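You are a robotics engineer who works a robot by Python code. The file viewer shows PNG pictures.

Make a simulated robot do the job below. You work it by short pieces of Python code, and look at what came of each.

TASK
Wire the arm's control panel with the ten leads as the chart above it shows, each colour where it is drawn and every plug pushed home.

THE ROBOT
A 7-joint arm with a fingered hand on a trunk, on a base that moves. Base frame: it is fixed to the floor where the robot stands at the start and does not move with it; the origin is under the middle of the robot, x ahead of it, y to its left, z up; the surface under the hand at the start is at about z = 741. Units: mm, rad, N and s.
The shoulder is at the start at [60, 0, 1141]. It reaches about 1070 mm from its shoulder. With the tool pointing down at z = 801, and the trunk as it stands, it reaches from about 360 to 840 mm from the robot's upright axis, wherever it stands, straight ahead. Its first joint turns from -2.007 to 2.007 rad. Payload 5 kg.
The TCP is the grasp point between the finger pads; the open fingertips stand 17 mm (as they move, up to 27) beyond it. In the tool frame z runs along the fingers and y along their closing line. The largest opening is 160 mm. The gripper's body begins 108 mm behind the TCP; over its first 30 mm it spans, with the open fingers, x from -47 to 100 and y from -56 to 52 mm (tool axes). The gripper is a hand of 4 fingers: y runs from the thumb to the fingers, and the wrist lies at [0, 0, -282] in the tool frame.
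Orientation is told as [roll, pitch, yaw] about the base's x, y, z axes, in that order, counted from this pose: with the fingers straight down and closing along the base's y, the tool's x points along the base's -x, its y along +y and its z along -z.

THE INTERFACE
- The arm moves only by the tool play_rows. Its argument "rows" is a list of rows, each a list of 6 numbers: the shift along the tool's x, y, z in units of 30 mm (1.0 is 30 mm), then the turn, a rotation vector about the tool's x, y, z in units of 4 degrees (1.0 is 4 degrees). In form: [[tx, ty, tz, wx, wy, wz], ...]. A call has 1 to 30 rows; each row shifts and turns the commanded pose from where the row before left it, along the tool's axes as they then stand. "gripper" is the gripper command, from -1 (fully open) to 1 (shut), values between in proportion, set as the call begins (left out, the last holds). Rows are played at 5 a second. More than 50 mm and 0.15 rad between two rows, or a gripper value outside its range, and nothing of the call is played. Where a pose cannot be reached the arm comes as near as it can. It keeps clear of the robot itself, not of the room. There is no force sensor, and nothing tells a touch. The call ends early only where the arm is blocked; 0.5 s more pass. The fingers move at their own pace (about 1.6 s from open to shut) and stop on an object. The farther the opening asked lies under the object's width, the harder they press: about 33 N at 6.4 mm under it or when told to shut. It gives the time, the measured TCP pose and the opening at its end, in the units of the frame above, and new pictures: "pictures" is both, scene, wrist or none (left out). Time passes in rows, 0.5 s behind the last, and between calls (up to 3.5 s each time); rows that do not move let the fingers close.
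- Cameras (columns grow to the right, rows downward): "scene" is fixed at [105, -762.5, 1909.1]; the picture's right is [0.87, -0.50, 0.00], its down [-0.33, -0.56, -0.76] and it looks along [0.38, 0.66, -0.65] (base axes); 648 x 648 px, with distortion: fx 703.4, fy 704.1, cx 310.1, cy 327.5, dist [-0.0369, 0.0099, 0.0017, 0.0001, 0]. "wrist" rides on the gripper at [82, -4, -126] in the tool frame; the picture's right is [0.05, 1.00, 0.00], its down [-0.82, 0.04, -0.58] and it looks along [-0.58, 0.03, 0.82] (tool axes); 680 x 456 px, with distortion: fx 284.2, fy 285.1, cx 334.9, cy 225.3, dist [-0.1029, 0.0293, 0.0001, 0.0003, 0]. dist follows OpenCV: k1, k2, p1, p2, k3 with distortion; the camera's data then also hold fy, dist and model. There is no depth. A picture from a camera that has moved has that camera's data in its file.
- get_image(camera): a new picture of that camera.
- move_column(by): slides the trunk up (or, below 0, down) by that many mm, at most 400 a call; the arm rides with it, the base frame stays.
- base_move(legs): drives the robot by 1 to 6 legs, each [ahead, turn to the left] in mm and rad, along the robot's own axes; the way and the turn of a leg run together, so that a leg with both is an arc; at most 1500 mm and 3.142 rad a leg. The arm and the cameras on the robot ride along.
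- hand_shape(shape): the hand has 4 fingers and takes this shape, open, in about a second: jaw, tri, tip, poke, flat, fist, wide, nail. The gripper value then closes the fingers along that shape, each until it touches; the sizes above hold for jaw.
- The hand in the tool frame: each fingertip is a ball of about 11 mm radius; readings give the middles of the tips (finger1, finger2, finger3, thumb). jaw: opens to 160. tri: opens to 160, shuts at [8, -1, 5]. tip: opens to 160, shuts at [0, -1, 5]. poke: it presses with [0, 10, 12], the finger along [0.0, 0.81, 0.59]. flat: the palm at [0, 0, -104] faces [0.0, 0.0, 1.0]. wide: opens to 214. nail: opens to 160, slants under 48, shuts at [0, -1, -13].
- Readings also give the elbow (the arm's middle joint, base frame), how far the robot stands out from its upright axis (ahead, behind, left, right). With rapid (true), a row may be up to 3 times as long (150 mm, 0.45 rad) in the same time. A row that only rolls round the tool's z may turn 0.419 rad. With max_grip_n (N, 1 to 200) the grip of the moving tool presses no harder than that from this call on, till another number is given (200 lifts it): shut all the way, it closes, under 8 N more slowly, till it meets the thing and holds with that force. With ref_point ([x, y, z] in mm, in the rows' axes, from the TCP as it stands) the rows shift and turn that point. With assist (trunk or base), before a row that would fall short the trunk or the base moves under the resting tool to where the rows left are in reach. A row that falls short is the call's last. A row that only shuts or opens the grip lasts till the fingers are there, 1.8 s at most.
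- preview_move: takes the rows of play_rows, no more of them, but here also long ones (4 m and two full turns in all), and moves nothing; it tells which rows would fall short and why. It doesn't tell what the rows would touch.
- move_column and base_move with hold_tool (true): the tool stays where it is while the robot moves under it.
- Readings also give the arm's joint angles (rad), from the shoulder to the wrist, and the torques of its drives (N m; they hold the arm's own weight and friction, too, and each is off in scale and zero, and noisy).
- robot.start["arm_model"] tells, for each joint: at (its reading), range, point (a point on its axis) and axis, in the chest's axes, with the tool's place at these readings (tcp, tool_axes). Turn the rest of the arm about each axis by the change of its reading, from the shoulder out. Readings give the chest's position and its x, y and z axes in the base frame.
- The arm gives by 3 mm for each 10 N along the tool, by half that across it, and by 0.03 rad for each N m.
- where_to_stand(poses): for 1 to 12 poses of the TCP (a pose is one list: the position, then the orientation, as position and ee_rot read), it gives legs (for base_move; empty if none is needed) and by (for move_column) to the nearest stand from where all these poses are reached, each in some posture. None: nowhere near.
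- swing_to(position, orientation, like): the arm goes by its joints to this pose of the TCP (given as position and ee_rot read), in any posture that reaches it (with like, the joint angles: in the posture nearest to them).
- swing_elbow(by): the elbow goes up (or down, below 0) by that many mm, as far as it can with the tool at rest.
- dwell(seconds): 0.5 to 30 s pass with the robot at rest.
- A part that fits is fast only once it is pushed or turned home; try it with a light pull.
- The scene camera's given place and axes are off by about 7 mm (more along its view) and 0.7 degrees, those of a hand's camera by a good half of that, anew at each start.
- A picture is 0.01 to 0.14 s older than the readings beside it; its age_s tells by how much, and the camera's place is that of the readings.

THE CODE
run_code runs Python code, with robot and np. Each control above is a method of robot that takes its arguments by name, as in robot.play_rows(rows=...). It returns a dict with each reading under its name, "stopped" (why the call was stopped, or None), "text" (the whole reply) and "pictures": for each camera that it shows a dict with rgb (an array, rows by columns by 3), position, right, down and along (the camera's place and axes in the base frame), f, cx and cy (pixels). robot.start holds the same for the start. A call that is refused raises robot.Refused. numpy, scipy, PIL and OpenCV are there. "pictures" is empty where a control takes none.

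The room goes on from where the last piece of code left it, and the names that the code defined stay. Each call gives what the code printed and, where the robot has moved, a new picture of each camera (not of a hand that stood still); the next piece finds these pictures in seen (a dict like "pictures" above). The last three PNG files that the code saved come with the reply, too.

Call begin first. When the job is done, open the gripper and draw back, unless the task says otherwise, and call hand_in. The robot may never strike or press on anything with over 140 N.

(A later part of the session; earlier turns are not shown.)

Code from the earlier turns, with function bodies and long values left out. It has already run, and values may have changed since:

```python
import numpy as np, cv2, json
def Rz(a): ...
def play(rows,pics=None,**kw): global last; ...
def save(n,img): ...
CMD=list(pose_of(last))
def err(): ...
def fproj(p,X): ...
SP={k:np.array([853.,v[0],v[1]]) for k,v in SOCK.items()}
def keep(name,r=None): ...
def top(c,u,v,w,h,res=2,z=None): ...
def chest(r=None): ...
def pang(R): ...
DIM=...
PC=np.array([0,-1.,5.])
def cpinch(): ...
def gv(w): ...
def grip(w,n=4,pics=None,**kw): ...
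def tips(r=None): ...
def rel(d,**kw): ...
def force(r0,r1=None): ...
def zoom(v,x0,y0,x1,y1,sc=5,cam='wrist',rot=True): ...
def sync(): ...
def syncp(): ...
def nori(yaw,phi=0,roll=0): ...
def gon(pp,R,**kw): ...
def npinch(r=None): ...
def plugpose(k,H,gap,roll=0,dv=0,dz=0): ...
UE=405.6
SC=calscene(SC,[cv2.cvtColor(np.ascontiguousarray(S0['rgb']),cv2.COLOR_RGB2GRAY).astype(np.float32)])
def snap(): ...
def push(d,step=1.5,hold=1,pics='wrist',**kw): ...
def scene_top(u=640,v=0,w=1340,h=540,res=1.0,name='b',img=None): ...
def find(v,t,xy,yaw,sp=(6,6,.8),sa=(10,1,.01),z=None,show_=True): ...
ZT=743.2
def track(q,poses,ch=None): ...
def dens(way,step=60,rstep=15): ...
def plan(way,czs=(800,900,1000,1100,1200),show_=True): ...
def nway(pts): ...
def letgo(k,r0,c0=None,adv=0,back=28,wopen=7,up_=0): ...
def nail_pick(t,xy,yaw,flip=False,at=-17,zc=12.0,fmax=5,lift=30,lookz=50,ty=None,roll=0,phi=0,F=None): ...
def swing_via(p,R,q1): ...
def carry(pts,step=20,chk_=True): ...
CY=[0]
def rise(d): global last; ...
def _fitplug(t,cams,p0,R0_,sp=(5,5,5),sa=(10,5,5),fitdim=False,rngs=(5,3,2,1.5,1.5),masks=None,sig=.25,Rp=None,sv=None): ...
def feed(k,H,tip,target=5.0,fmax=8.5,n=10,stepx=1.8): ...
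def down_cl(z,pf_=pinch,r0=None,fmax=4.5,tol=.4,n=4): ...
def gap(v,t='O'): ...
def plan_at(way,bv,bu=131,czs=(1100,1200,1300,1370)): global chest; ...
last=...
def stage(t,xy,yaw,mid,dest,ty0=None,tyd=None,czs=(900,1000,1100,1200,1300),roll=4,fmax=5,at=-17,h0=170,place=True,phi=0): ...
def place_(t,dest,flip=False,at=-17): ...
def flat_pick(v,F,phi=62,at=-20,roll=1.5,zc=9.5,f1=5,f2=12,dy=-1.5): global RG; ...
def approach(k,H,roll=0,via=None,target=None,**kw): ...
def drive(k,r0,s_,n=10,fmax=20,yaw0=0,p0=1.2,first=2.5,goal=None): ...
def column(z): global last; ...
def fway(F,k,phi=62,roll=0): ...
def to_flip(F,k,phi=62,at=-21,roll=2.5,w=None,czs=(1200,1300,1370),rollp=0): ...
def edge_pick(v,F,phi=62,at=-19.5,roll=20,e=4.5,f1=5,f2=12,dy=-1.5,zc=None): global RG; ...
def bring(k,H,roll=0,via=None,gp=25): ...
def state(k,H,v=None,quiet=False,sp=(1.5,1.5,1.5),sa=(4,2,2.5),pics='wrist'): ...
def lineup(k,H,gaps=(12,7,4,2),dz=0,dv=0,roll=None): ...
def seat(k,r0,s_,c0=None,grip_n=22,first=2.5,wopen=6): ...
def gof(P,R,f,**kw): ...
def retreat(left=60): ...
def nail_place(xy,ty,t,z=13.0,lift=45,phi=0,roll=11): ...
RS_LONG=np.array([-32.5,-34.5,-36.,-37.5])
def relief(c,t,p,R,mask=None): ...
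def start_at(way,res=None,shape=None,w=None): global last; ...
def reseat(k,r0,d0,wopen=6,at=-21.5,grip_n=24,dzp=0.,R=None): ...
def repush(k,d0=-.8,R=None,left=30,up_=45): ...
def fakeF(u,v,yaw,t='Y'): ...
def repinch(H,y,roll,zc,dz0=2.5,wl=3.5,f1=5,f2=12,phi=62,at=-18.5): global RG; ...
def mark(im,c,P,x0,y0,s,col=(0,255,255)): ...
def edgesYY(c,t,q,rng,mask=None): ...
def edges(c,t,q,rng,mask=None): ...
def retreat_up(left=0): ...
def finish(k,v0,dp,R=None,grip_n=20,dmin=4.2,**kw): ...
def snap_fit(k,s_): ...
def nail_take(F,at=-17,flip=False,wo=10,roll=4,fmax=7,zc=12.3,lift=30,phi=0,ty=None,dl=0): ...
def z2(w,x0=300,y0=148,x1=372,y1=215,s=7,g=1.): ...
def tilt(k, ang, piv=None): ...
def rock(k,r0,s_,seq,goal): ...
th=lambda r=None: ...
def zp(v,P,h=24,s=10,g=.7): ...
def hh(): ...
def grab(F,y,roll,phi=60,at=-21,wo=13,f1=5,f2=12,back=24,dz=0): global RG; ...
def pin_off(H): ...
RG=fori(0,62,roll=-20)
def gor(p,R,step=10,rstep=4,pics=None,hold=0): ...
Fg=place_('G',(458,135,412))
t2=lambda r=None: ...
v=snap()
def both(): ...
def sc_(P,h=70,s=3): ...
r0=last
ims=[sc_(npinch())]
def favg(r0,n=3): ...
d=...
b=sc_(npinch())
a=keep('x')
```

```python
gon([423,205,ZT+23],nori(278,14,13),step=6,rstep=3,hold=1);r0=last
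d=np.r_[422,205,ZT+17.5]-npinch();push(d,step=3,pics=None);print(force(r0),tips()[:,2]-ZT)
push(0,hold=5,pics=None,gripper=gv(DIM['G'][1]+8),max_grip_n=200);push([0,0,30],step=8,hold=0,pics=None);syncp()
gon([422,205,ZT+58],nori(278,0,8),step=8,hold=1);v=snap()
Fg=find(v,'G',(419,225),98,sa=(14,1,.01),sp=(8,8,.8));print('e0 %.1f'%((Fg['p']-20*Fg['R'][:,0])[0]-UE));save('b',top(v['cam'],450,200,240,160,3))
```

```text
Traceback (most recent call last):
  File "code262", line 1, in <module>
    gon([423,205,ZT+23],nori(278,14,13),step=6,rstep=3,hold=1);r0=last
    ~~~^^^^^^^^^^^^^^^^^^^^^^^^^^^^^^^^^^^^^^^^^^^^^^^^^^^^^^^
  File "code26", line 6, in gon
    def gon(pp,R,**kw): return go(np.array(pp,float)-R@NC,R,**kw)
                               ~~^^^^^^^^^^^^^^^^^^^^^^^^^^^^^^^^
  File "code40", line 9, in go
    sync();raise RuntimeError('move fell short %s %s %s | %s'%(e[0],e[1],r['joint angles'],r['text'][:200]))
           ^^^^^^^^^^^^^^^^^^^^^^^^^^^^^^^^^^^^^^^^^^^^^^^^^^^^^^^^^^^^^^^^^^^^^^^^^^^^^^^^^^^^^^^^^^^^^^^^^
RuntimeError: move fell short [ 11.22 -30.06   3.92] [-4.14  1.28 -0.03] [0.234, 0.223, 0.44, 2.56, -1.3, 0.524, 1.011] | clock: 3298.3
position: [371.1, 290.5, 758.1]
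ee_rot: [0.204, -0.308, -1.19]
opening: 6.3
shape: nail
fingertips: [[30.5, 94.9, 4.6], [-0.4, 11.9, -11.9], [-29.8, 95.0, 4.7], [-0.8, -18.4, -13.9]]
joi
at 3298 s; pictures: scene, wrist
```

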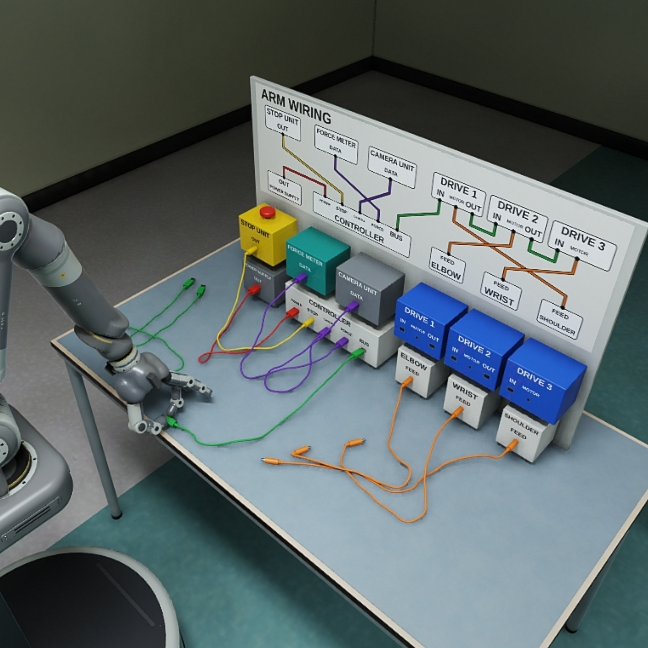

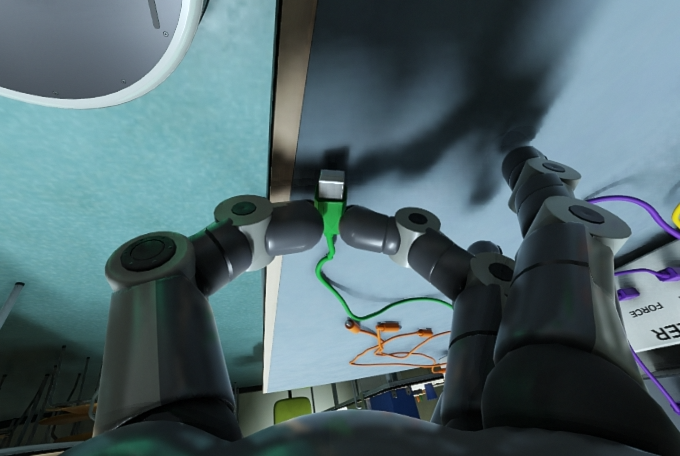

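```python
sync();last=robot.move_column(by=-100.,hold_tool=True);sync();print(last['joint angles'],last['opening'],npinch()-[0,0,ZT],last['stopped'])
gon([424,205,ZT+23],nori(278,10,11),step=6,rstep=3,hold=1);r0=last
d=np.r_[422,205,ZT+17.5]-npinch();push(d,step=3,pics=None);print(force(r0),tips()[:,2]-ZT)
push(0,hold=5,pics=None,gripper=gv(DIM['G'][1]+8),max_grip_n=200);push([0,0,30],step=8,hold=0,pics=None);syncp()
gon([422,205,ZT+58],nori(278,0,8),step=8,hold=1);v=snap()
Fg=find(v,'G',(419,225),98,sa=(14,1,.01),sp=(8,8,.8));print('e0 %.1f'%((Fg['p']-20*Fg['R'][:,0])[0]-UE));save('b',top(v['cam'],450,200,240,160,3))
```

```text
[0.326, -0.086, 0.501, 2.498, -0.686, 0.686, 0.276] 6.2 [435.02 175.84  26.3 ] None
[ 2.29 -0.66  2.12] [15.71 20.38 25.95 17.81]
G p [420.59 217.73 749.52] ang [108.44  -0.1   -0.  ] dim [28.  15.7 12.1  2.8] n 66 65 mad 0.05 sd [0.22 0.51 0.6  0.39 0.96 0.01]
e0 21.3
at 3308 s; pictures: scene, wrist, b.png
```

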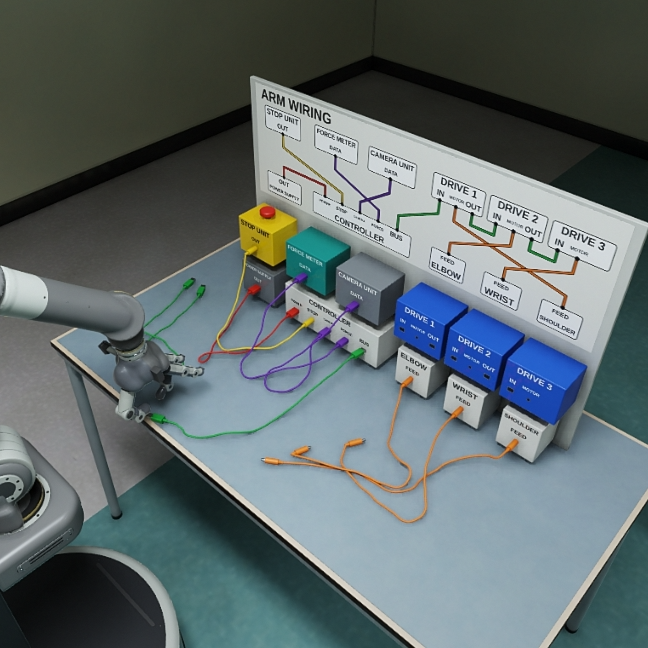

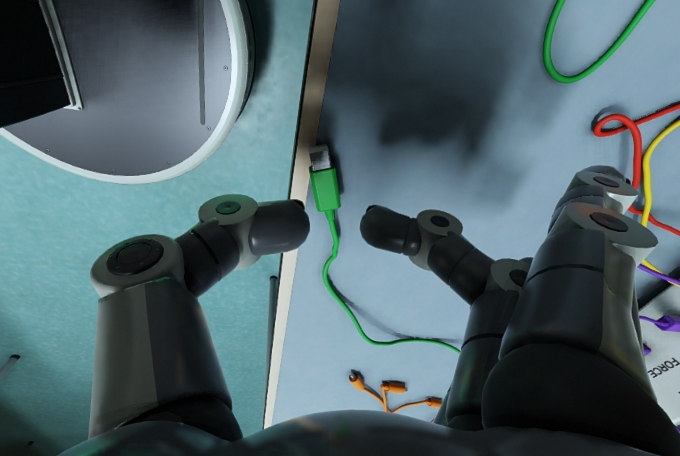

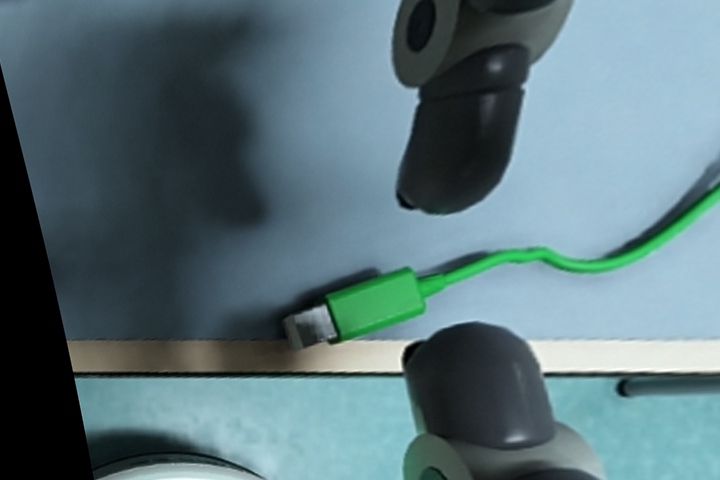

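```python
k='D1IN';RS=RS_LONG
v,F=to_flip(Fg,k,roll=-8,rollp=-15,czs=(1300,1370))
H=edge_pick(v,F,roll=19,e=7,at=-24);print(pin_off(H))
```

```text
plan cz 1300 margin 0.65 q6min 0.81 [ 0.57  1.18  0.    1.86 -1.91 -1.4   1.73] [ 0.45  1.26 -0.    1.44 -0.16 -0.81  1.63]
plan cz 1370 margin 0.78 q6min 0.84 [ 0.57  1.36  0.    1.72 -1.91 -1.37  1.69] [ 0.45  1.43 -0.    1.29 -0.14 -0.84  1.63]
swing [0.55, 1.183, -0.028, 1.855, -1.878, -1.424, 1.719] chest 1302.2
G p [422.24 211.51 748.62] ang [109.59  -0.23  -0.  ] dim [28.  15.7 12.1  2.8] n 122 114 mad 0.16 sd [0.08 0.25 0.44 0.25 0.93 0.01]
edge 406.9 e0 23.4 shift -17.4
down 4.5/4.9 [-0.4  -0.34  0.72] [ 80.23  18.19  29.18 -10.17] off [-0.06 -0.46]
shut 19.6 5.7 [-3.   -1.71  0.76] gap 13.9
up 15.9 gap 13.6
in hand: front [23.3   3.16 -1.61] ang [  8.5   -2.53 -17.41] n 87 87 mad 0.09 sd [0.43 0.07 0.43 0.35 1.73 1.23]
[(-15.1, 86), (-16.6, 85), (-17.4, 87), (-15.5, 86), (-17.3, 84), (-17.9, 83)]
[ 0.   -0.13 -0.64]
at 3341 s; pictures: scene, wrist, a.png
```

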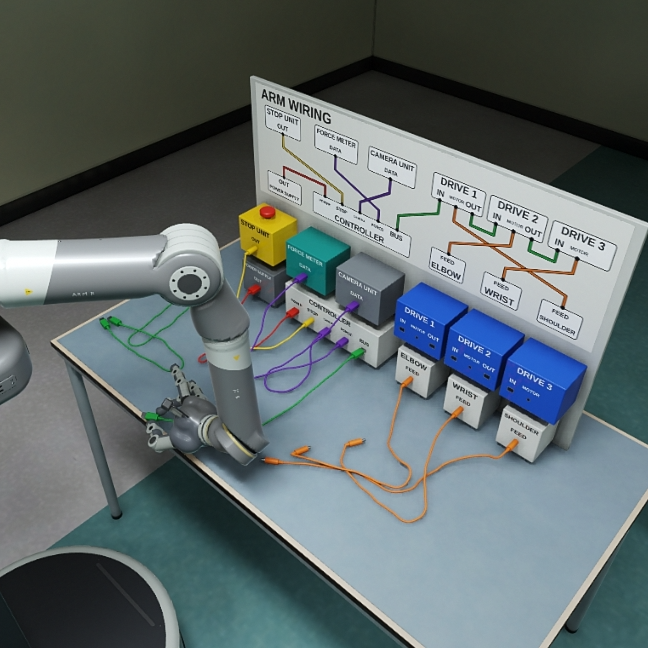

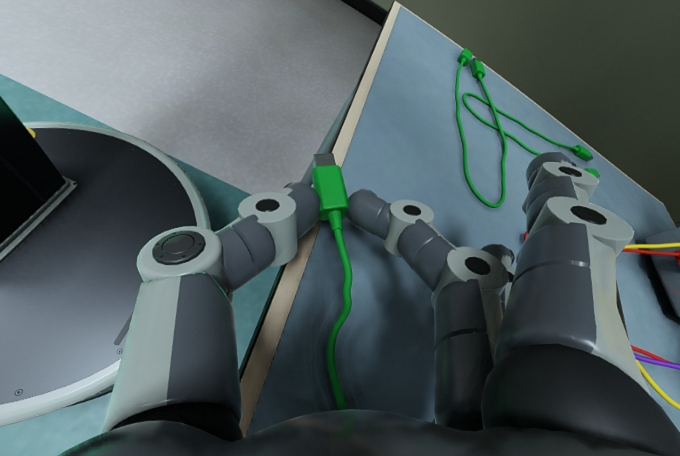

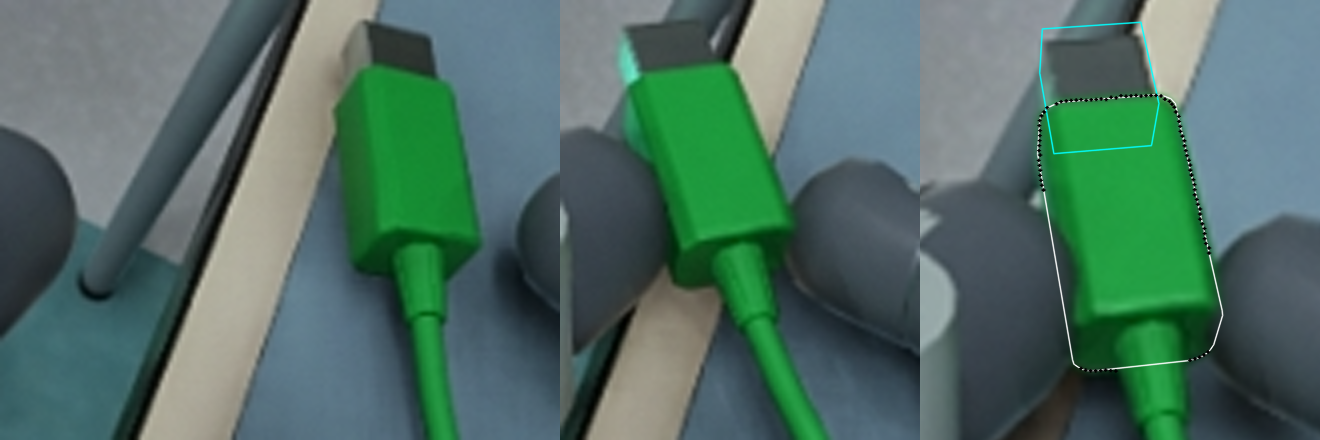

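```python
v0,dp=approach(k,H,roll=0,fmax=9,target=7.5,n=12)
if dp>5: seat(k,v0['r'],dp-12,v0['cmd'][0],wopen=6)
```

```text
q [0.792, 1.234, 0.367, 1.663, -0.089, -0.831, 1.445] chest 1300.4 gaps [14.3 13.9 14. ]
tip [-22.7   -2.55   0.16] ang [-3.74  0.98 -3.19] | hand [24.16  1.44 -0.96] [  5.16  -0.7  -20.62] inl 81 4 marks 22
tip [-4.19 -0.53  0.12] ang [-0.11  0.19 -0.39] | hand [23.83  1.69 -0.46] [  5.31  -0.23 -21.2 ] inl 82 4 marks 13
tip [-2.02 -0.01 -0.08] ang [-0.14  0.05 -0.29] | hand [23.85  1.66 -0.5 ] [  5.25  -0.35 -21.08] inl 82 4 marks 13
f1clear 27.6 hand [-5.22 -1.7  20.6 ] gap 13.9
F, Fv, depth, v, z, yaw, pitch, open, f1clear
[[-2.   0.5 -0.4  0.1 -0.2 -0.1 -0.1 14.4 25.1]
 [-0.8  0.1  1.2 -0.   0.5 -0.4  0.3 14.4 24.8]
 [-2.2 -0.1  2.6 -0.3  0.4 -0.2 -0.2 14.5 21.8]
 [-5.4  1.1  3.5 -0.2  1.2 -0.9  0.2 14.9 20.9]
 [-5.3  1.2  5.6 -0.3  1.1 -0.8 -0.2 15.  18.4]
 [-5.7  1.5  6.5 -0.4  1.2  0.  -0.1 14.8 17.9]
 [-7.8  1.4  7.2 -0.4  0.9  0.4 -0.2 14.9 16.9]
 [-9.1  1.2  7.7 -0.4  0.8 -0.   0.  15.2 14.6]]
F(3) seat yaw pitch pinch inl
[[-10.5   1.5   0.5  -3.6  -0.2   0.4 -25.8  78. ]
 [ -9.6   2.    1.2   0.5  -0.3   0.1 -21.9  77. ]
 [-15.6   3.    2.8   0.4   0.1   0.6 -21.2  78. ]
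 [-19.2   2.9   2.6   0.4   0.    0.1 -20.7  73. ]
 [-25.2   3.9   4.3   0.4   0.1   0.5 -20.   73. ]]
f1clear 7.7 gap 13.4
eased [-3.72  0.95  0.28]
D1IN seat [ 0.54 -0.47  0.13] ang [0.1  1.1  0.15] inl 110 marks 10 | pinch [-26.94   0.64  -0.29]
at 3373 s; pictures: scene, wrist, a.png, b.png, c.png
```

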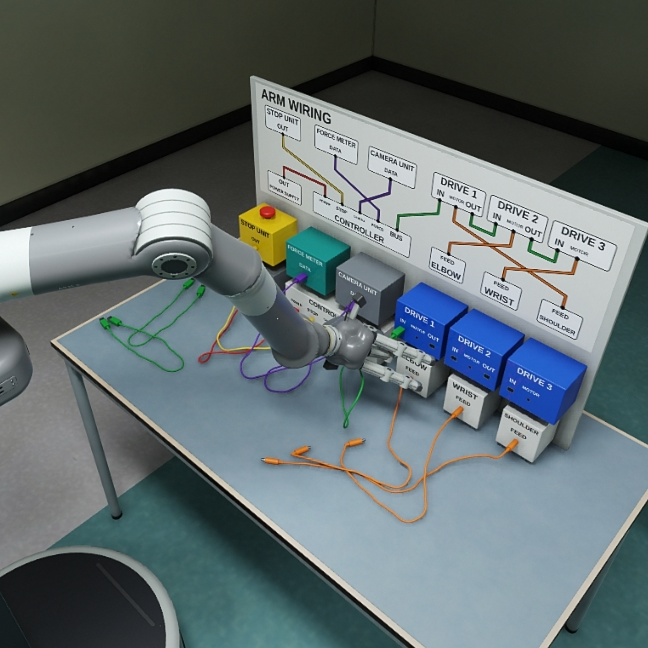

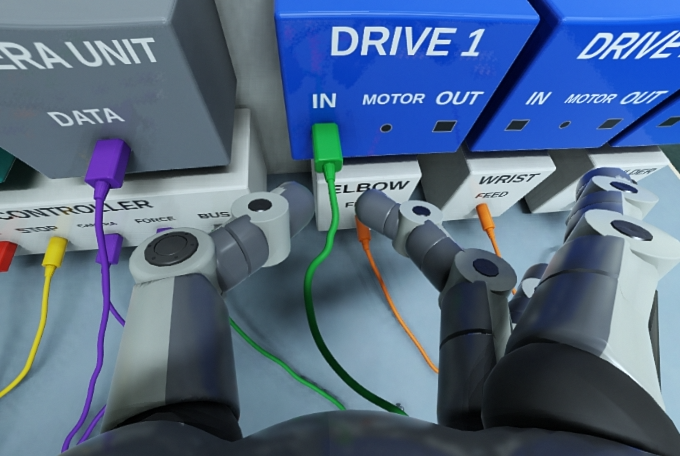

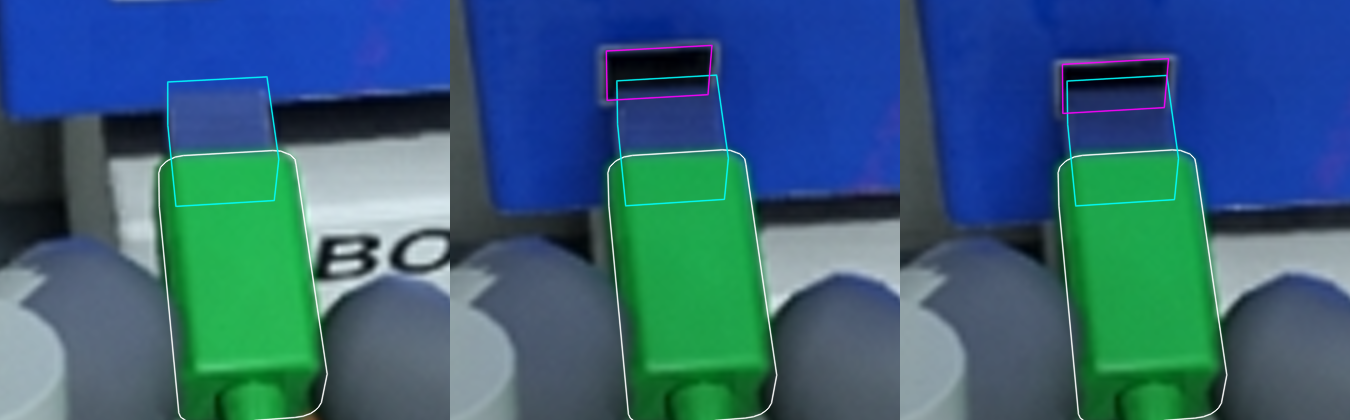

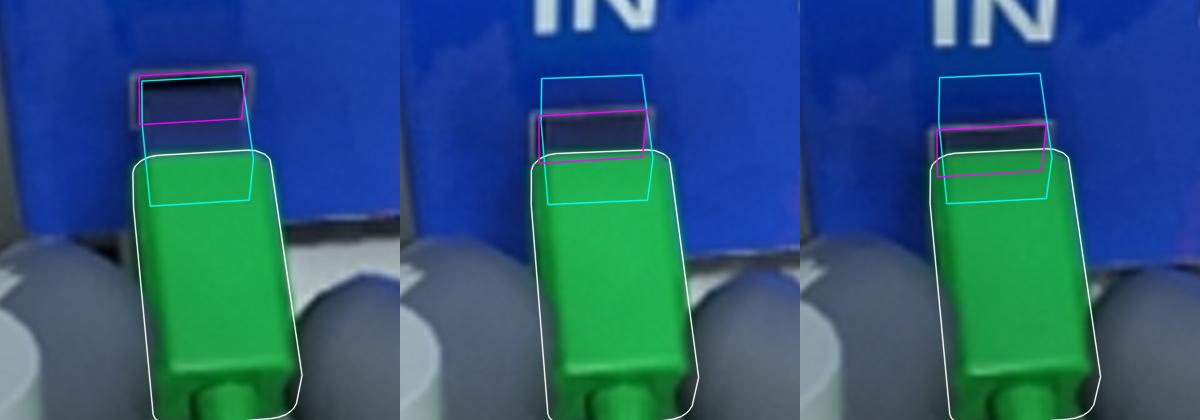

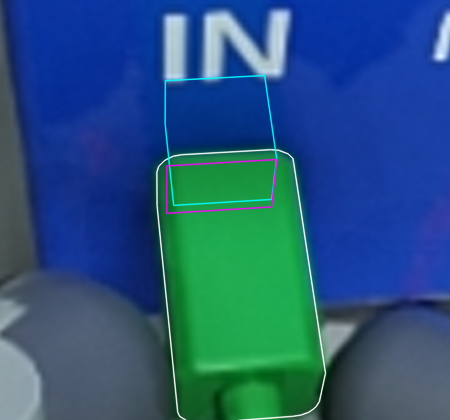

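```python
retreat_up()
way=nway([(540,520,170,270),(540,540,60,270)]);res=plan(way,(900,1000))
start_at(way,res,'nail',DIM['G'][1]+12)
gon([560,520,ZT+110],nori(270),step=15,hold=1);v=snap()
save('a',top(v['cam'],590,480,320,260,3.5));scene_top(640,0,1340,540,1.1,'b')
```

```text
plan cz 1000 margin 0.75 q6min 1.01 [-0.62  0.44 -0.    1.63 -0.35  1.27  0.26] [-0.65  0.6   0.    1.68 -0.27  1.01  0.37]
plan cz 900 margin 0.68 q6min 1.26 [-0.62  0.36 -0.    1.48 -0.46  1.55  0.16] [-0.65  0.47  0.    1.6  -0.35  1.26  0.29]
swing [-0.614, 0.436, 0.007, 1.63, -0.356, 1.264, 0.265] chest 1000.6
at 3392 s; pictures: scene, wrist, a.png, b.png
```

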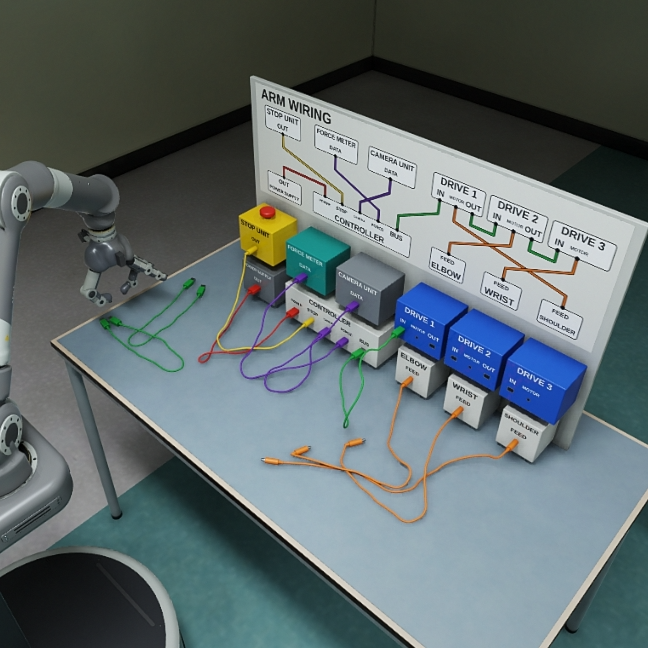

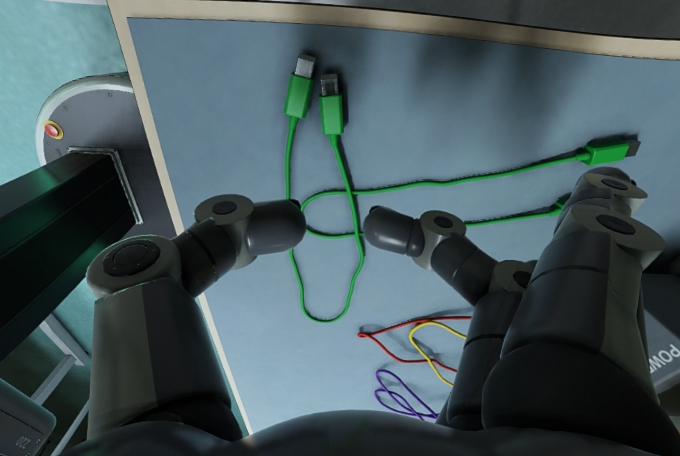

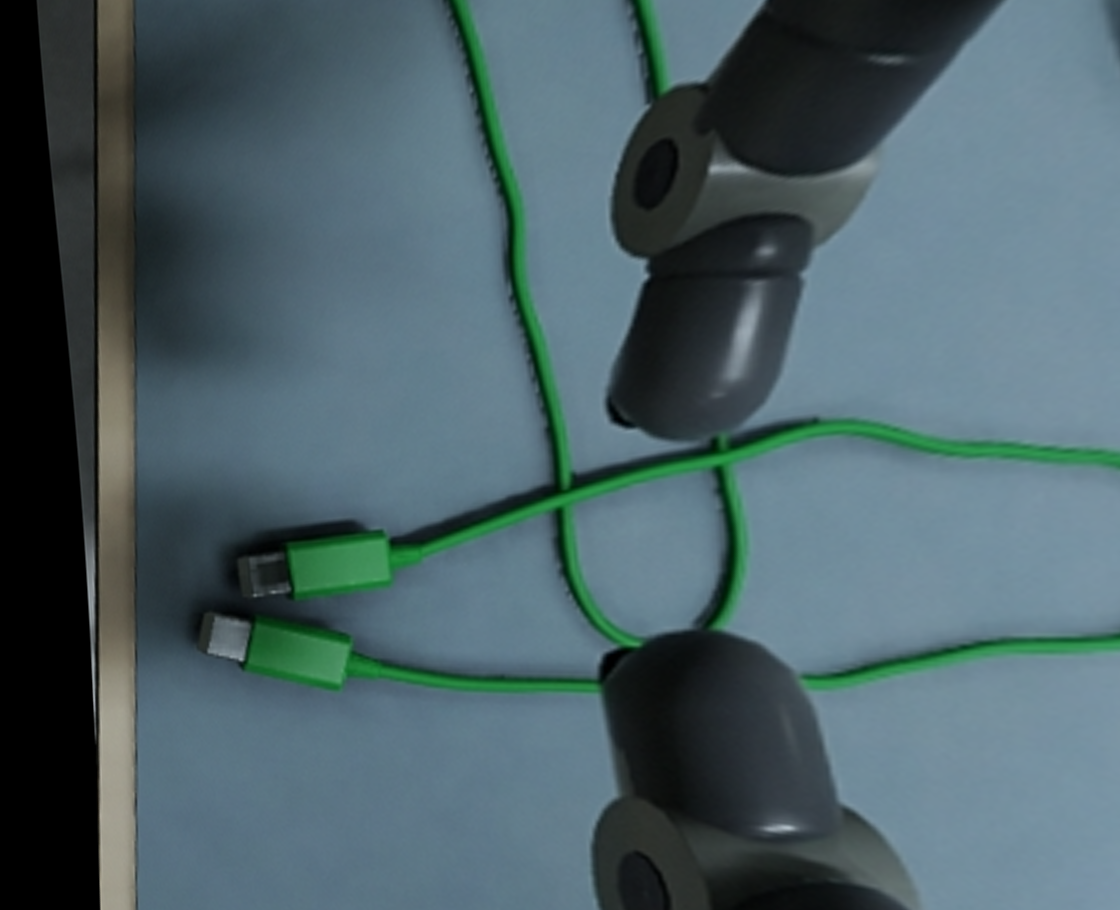

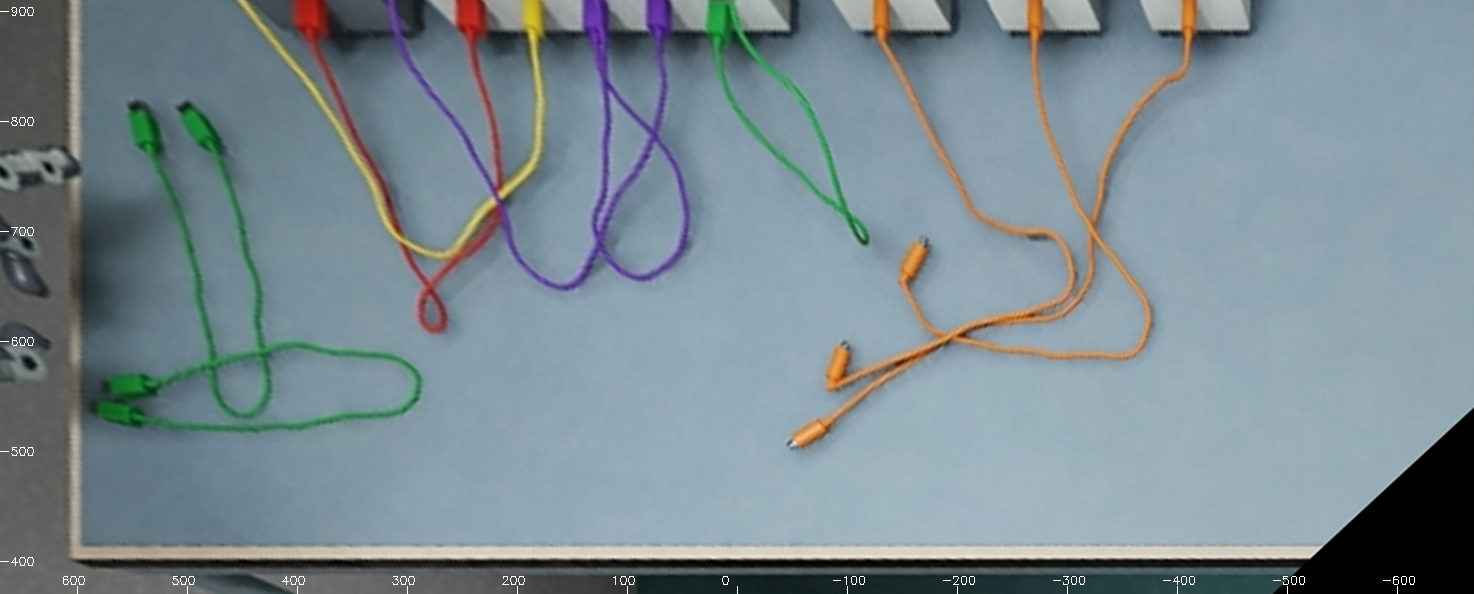

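```python
grip(40,2,max_grip_n=200);fT=np.array(last['fingertips'])[3]
def thumb_to(u,v_,z,ty,step=12,roll=18,**kw): return gof([u,v_,ZT+z],nori(ty,0,roll=roll),fT,step=step,**kw)
def scn(u=560,v_=200,w=860,h=380,res=1.): return scene_top(u,v_,w,h,res,None)
thumb_to(555,420,110,200,step=18);thumb_to(553,380,60,135,step=15);thumb_to(553,380,22,135,step=8,hold=2);r0=last
print(th()-[0,0,ZT]);z,f=down_cl(12.6,pf_=th,r0=r0,fmax=1.5);print(z,f)
zc_=(CMD[0]+CMD[1]@fT)[2]-ZT;print('cmd z',zc_)
ims=[]
for u,v_,ty in [(490,335,150),(462,270,172),(457,160,180)]:
    thumb_to(u,v_,zc_,ty,step=10,hold=1);print(np.round(th()-[0,0,ZT],1),force(r0),err()[0])
    if v_<300: ims.append(scn())
save('b',np.vstack(ims))
```

```text
[552.2  379.9   21.84]
14.3756518404806 [ 0.01 -0.55  1.99]
cmd z 12.764570340807495
[490.1 334.9  13.8] [ 0.14  1.   12.22] [-0.82  0.3   0.84]
[461.5 267.1  14.7] [-3.2   1.81 20.89] [-0.75 -1.25  1.94]
[456.8 161.3  15.4] [-5.92  2.58 25.86] [-0.59  0.66  2.64]
at 3409 s; pictures: scene, wrist, b.png
```

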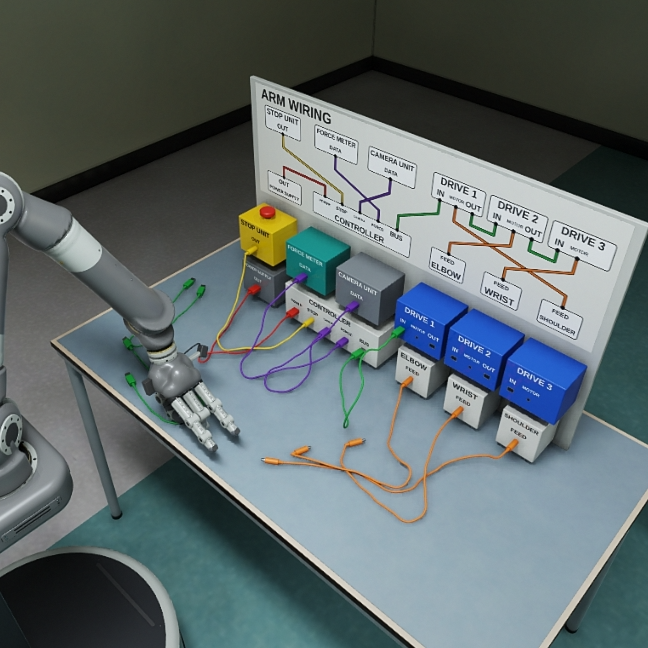

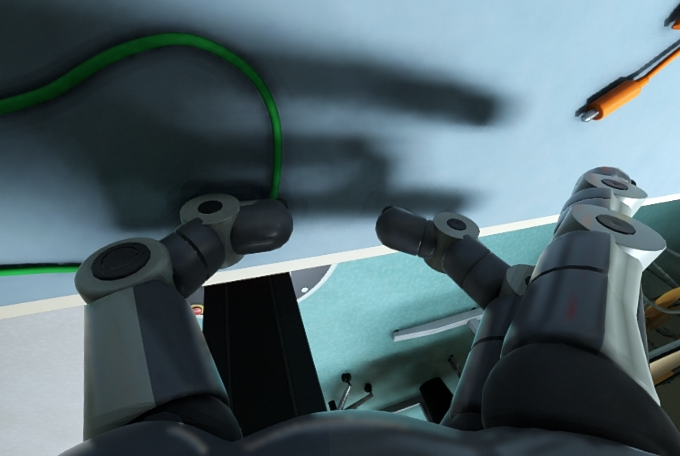

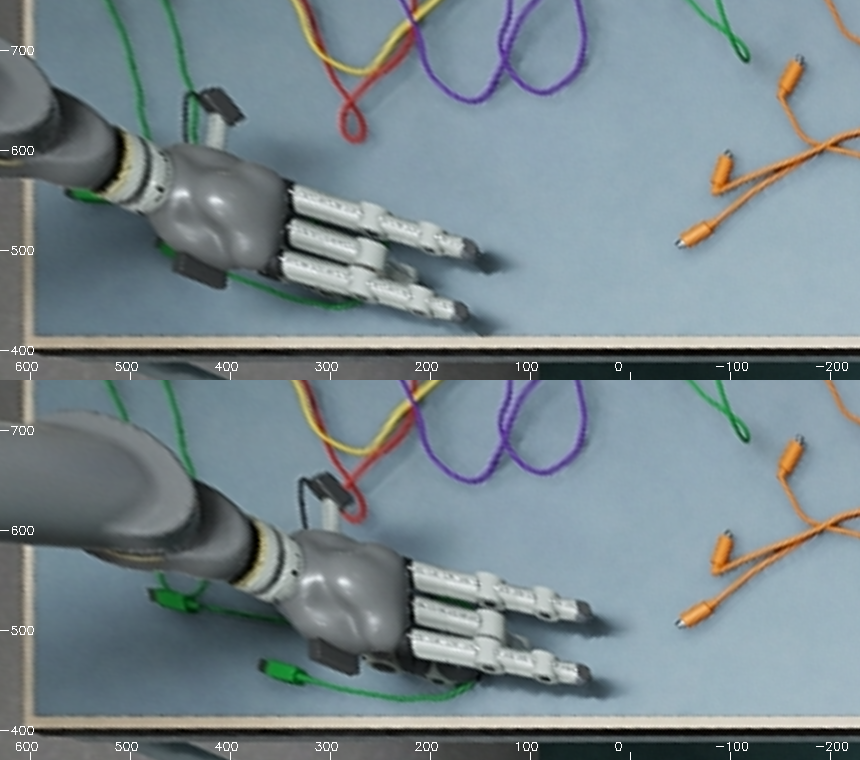

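```python
for u,v_,ty in [(468,70,180),(470,-15,180)]:
    thumb_to(u,v_,zc_+1.2,ty,step=10,hold=1);print(np.round(th()-[0,0,ZT],1),err()[0])
rel([0,8,3],step=4);rel([0,0,90],step=14)
gon([520,-150,ZT+190],nori(200),step=20)
scene_top(620,220,860,480,1.6,'b')
```

```text
[467.3  70.6  15.1] [-1.06 -0.03  0.94]
[468.3 -13.7  15.3] [-2.1   0.68  1.14]
at 3418 s; pictures: scene, wrist, b.png
```

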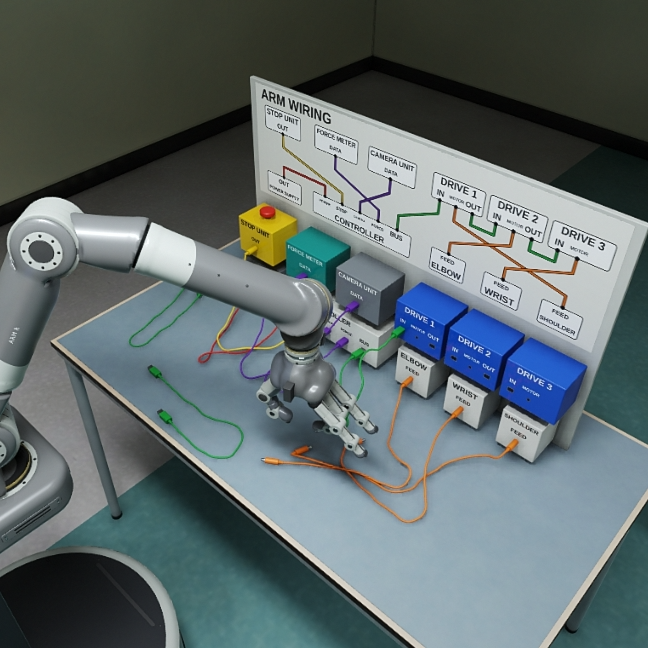

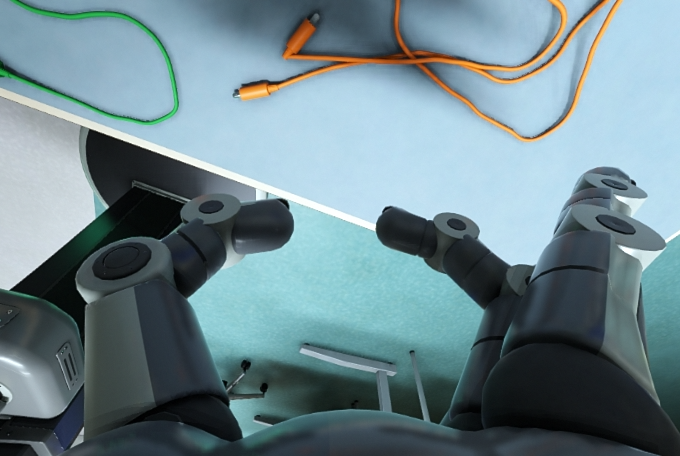

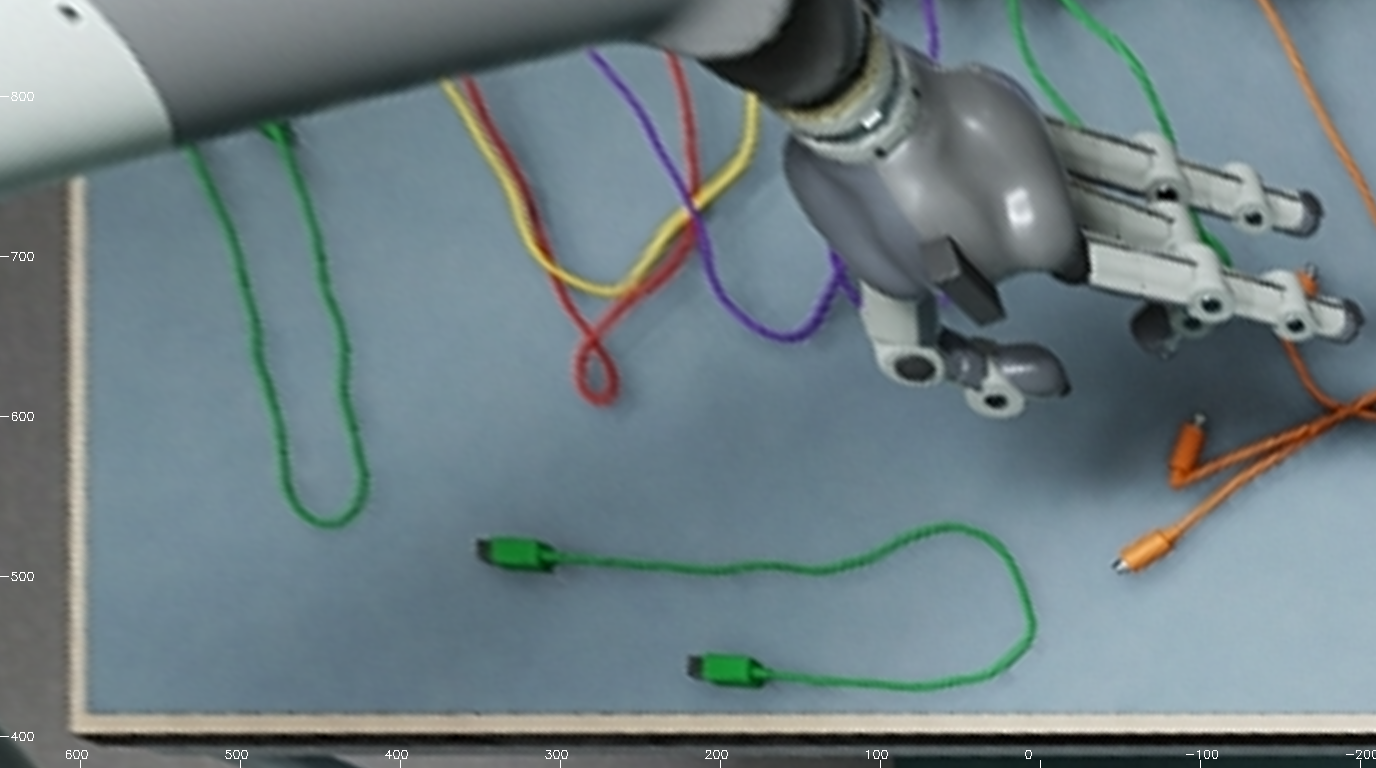

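```python
k='D1OUT';RS=RS_LONG
Fg=stage('G',(514,339),86,[(465,335,36,274)],(420,345,279),ty0=266,czs=(900,),fmax=7,h0=150,roll=5)
```

```text
plan cz 900 margin 0.29 q6min 0.95 [-0.29  0.1  -0.    1.88 -0.39  1.37 -0.04] [-0.42  0.05  0.    2.27 -0.25  0.95  0.  ]
plan cz 900 margin -0.03 q6min 0.95 [-0.29  0.1  -0.    1.88 -2.75 -1.37 -2.4 ] [-0.42  0.05  0.    2.27 -2.89 -0.95 -2.63]
swing [-0.283, 0.094, 0.003, 1.888, -0.387, 1.37, -0.04] chest 901.8
G p [514.78 335.5  748.93] ang [85.7   0.31  0.  ] dim [28.  15.7 12.1  2.8] n 98 98 mad 0.16 sd [0.06 0.37 0.54 0.18 0.95 0.01]
down 13.6 [-0.22  0.05  0.55] tips [24.29 14.7  26.18 12.67]
shut 9.6
up 9.5
margin 0.29 q6 0.95
carried [-0.34, 0.054, 0.084, 2.279, -0.257, 0.946, 0.021] 9.5
G p [418.86 361.78 748.99] ang [99.55  0.52 -0.  ] dim [28.  15.7 12.1  2.8] n 95 89 mad 0.19 sd [0.2  0.37 0.62 0.27 0.93 0.01]
e0 16.6
at 3443 s; pictures: scene, wrist, a.png, b.png
```

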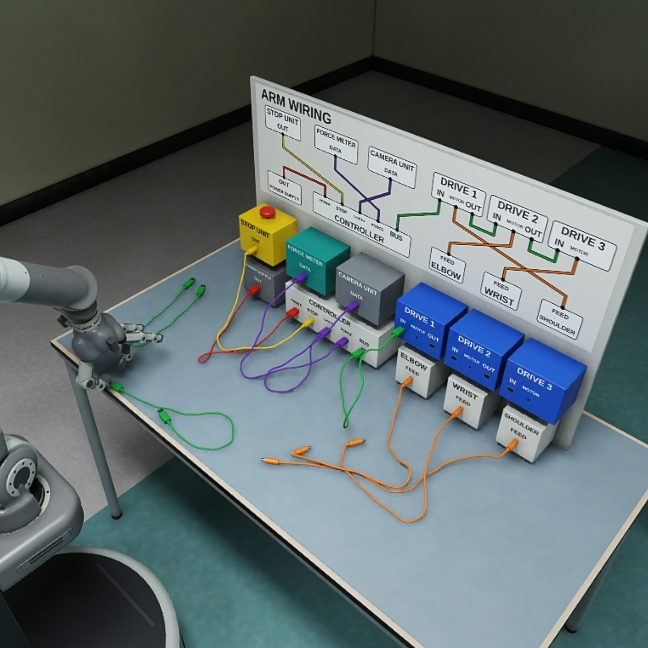

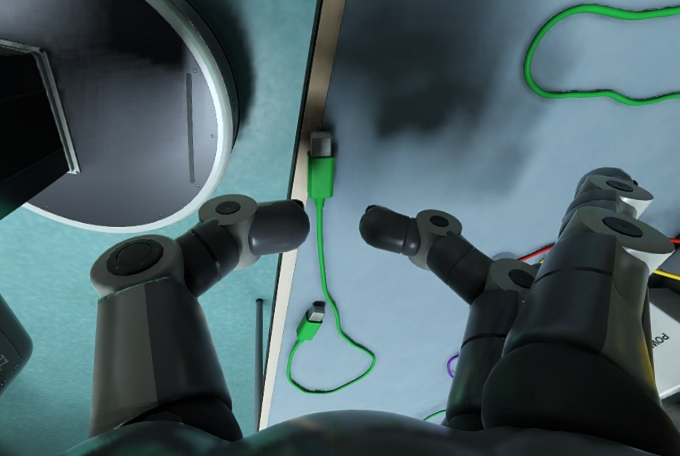

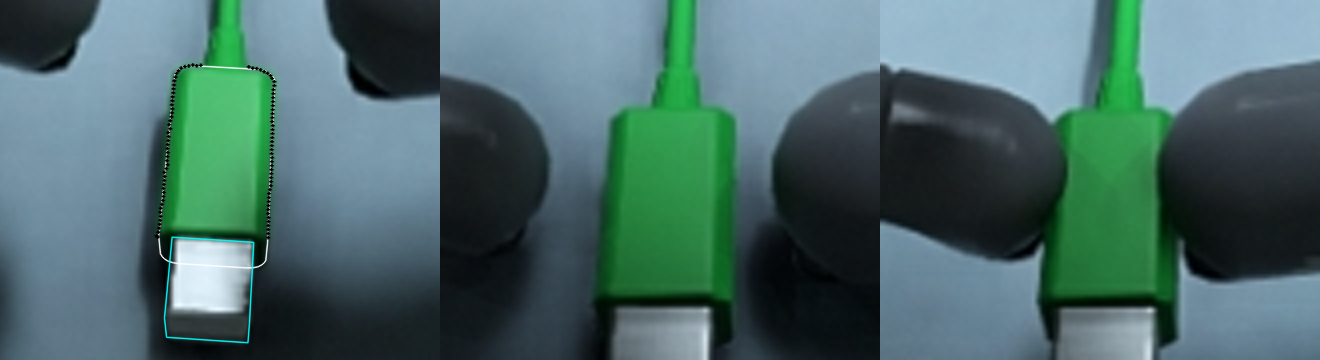

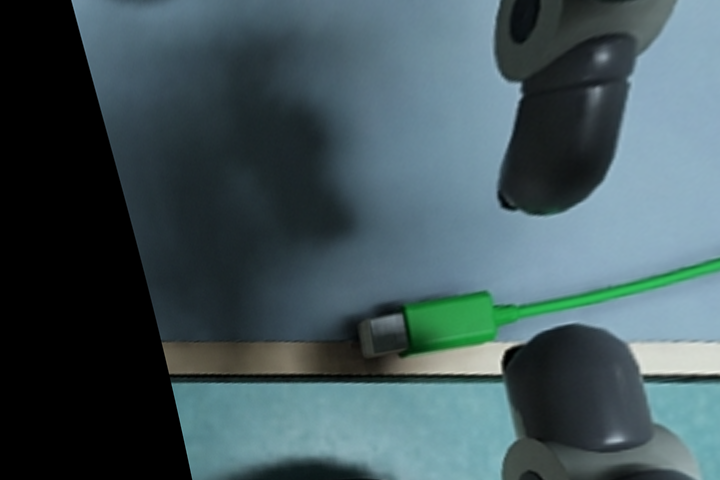

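```python
v,F=to_flip(Fg,k,roll=-8,rollp=-15,czs=(1300,1370))
H=edge_pick(v,F,roll=19,e=6,at=-23.5);print(pin_off(H))
```

```text
plan cz 1300 margin 0.44 q6min 0.73 [ 0.3   1.16 -0.    2.13  1.01  1.27 -2.41] [ 0.57  1.33  0.    1.26  2.35  0.73 -1.74]
plan cz 1300 margin 0.44 q6min 0.73 [ 0.3   1.16  0.    2.13 -1.42 -1.27  1.44] [ 0.57  1.33  0.    1.26 -0.42 -0.73  1.77]
swing [0.29, 1.166, -0.012, 2.126, 1.012, 1.292, -2.419] chest 1301.9
G p [419.36 362.31 747.74] ang [99.12  0.31 -0.  ] dim [28.  15.7 12.1  2.8] n 119 119 mad 0.19 sd [0.09 0.28 0.47 0.27 0.94 0.01]
edge 406.4 e0 16.7 shift -10.8
down 5.0/4.9 [-0.32 -0.32  0.8 ] [82.75 15.88 31.47 -6.73] off [ 0.48 -0.92]
shut 12.1 4.7 [-0.33  0.43  2.84] gap 14.9
up 10.7 gap 14.7
in hand: front [19.43  3.72 -0.11] ang [  7.75  -0.45 -10.37] n 83 82 mad 0.11 sd [0.35 0.16 0.33 0.82 1.58 1.39]
[(-10.4, 82), (-15.1, 77), (-18.6, 80), (-10.8, 82), (-14.2, 75), (-18.5, 79)]
[0.   1.04 0.23]
at 3474 s; pictures: scene, wrist, a.png
```

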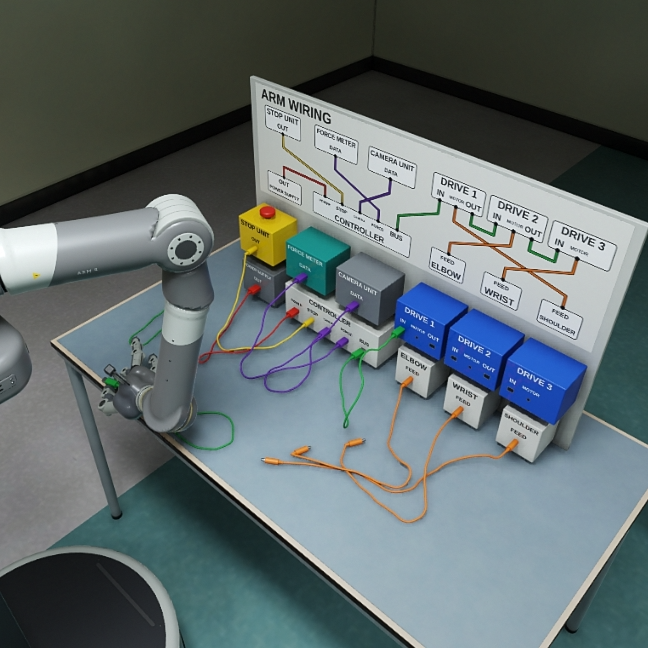

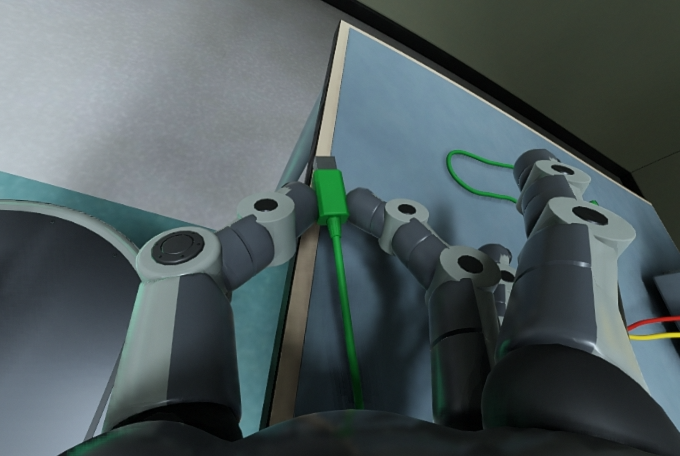

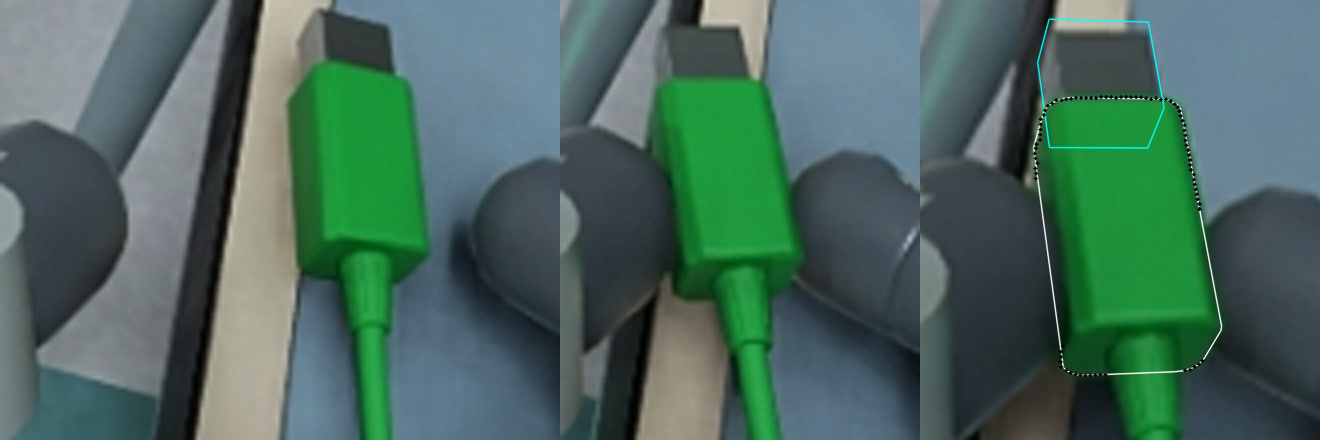

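```python
def mkvia(k,H,roll=0,u=570,z=925):
    p1,R1=plugpose(k,H,25,roll);c=cpinch();y=pang(CMD[1]@RG.T)[0];S=SP[k]
    Rm=Rz(y/2)@RG
    via=[(np.array([u-30,(c[1]+S[1])/2,z-20])-Rm@PC,Rm),(np.array([u+70,S[1]-10,z+10])-R1@PC,R1)]
    mg,s6,qs=track(np.array(last['joint angles']),dens([(CMD[0],CMD[1]),(CMD[0]+[0,0,60],CMD[1])]+via+[(p1+[45,0,0],R1)]),chest());print('margin %.2f q6 %.2f'%(mg,s6),qs[-1])
    assert mg>.05 and s6>.25
    return via
v0,dp=approach(k,H,roll=0,via=mkvia(k,H),fmax=9,target=7.5,n=12)
if dp>5: seat(k,v0['r'],dp-12,v0['cmd'][0],wopen=6)
```

```text
margin 0.34 q6 0.64 [ 0.53  1.33  0.    1.25  2.53  0.64 -1.67]
q [0.541, 1.225, -0.072, 1.513, 2.475, 0.85, -1.735] chest 1300.0 gaps [14.5 14.7 14.8 14.8]
tip [-23.91  -1.57   2.35] ang [-3.11  0.94 -5.49] | hand [19.55  2.17  0.92] [  4.83   0.95 -15.74] inl 71 4 marks 20
tip [-3.84  0.63 -0.35] ang [ 0.13 -0.27 -0.84] | hand [19.23  2.23  1.39] [  4.2    0.85 -19.08] inl 82 4 marks 12
tip [-2.3  -0.48  0.35] ang [ 0.07 -0.22 -0.74] | hand [19.18  2.27  1.47] [  4.16   0.9  -18.99] inl 80 4 marks 12
f1clear 20.5 hand [-3.5  -2.38 18.29] gap 14.8
F, Fv, depth, v, z, yaw, pitch, open, f1clear
[[  0.7  -0.5  -0.5  -0.2   0.    0.1  -0.6  10.4  18.2]
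 [ -2.2   0.2   1.2  -0.3   0.2  -0.3  -0.4  10.4  16.4]
 [ -3.2   0.6   1.8  -0.5  -0.1  -0.1  -0.9  10.7  15.4]
 [ -5.9   0.7   2.   -0.3   0.4   0.2  -0.7  11.3  13.5]
 [ -6.9   0.    3.1  -0.4   0.1   0.7  -1.   11.3  11.5]
 [ -7.4   0.1   4.6  -0.3  -0.    0.1  -0.8  11.3  10.5]
 [ -7.   -0.3   5.8  -0.3   0.2   0.1  -0.9  11.2   8.1]
 [ -8.2  -0.4   6.9  -0.3   0.1   0.4  -1.   11.3   7.7]
 [-11.3   1.    7.3  -0.4  -0.3   0.1  -0.6  11.5   7.2]]
F(3) seat yaw pitch pinch inl
[[-11.5   0.4   0.5  -3.9   0.   -0.5 -20.9  72. ]
 [-12.    1.1   2.6   0.1  -0.2  -0.6 -17.1  72. ]
 [-17.2   2.2   2.9   0.2   0.   -0.  -16.6  72. ]
 [-19.1   1.9   1.4   0.   -0.   -0.6 -16.2  72. ]
 [-25.8   3.5   4.9   0.1   0.2  -0.2 -15.8  73. ]]
f1clear 1.2 gap 14.2
eased [-2.01 -0.63 -1.53]
D1OUT seat [ 0.45 -0.47  0.14] ang [-0.31  0.45 -0.41] inl 129 marks 12 | pinch [-20.94  -0.78  -0.8 ]
at 3510 s; pictures: scene, wrist, a.png, b.png, c.png
```

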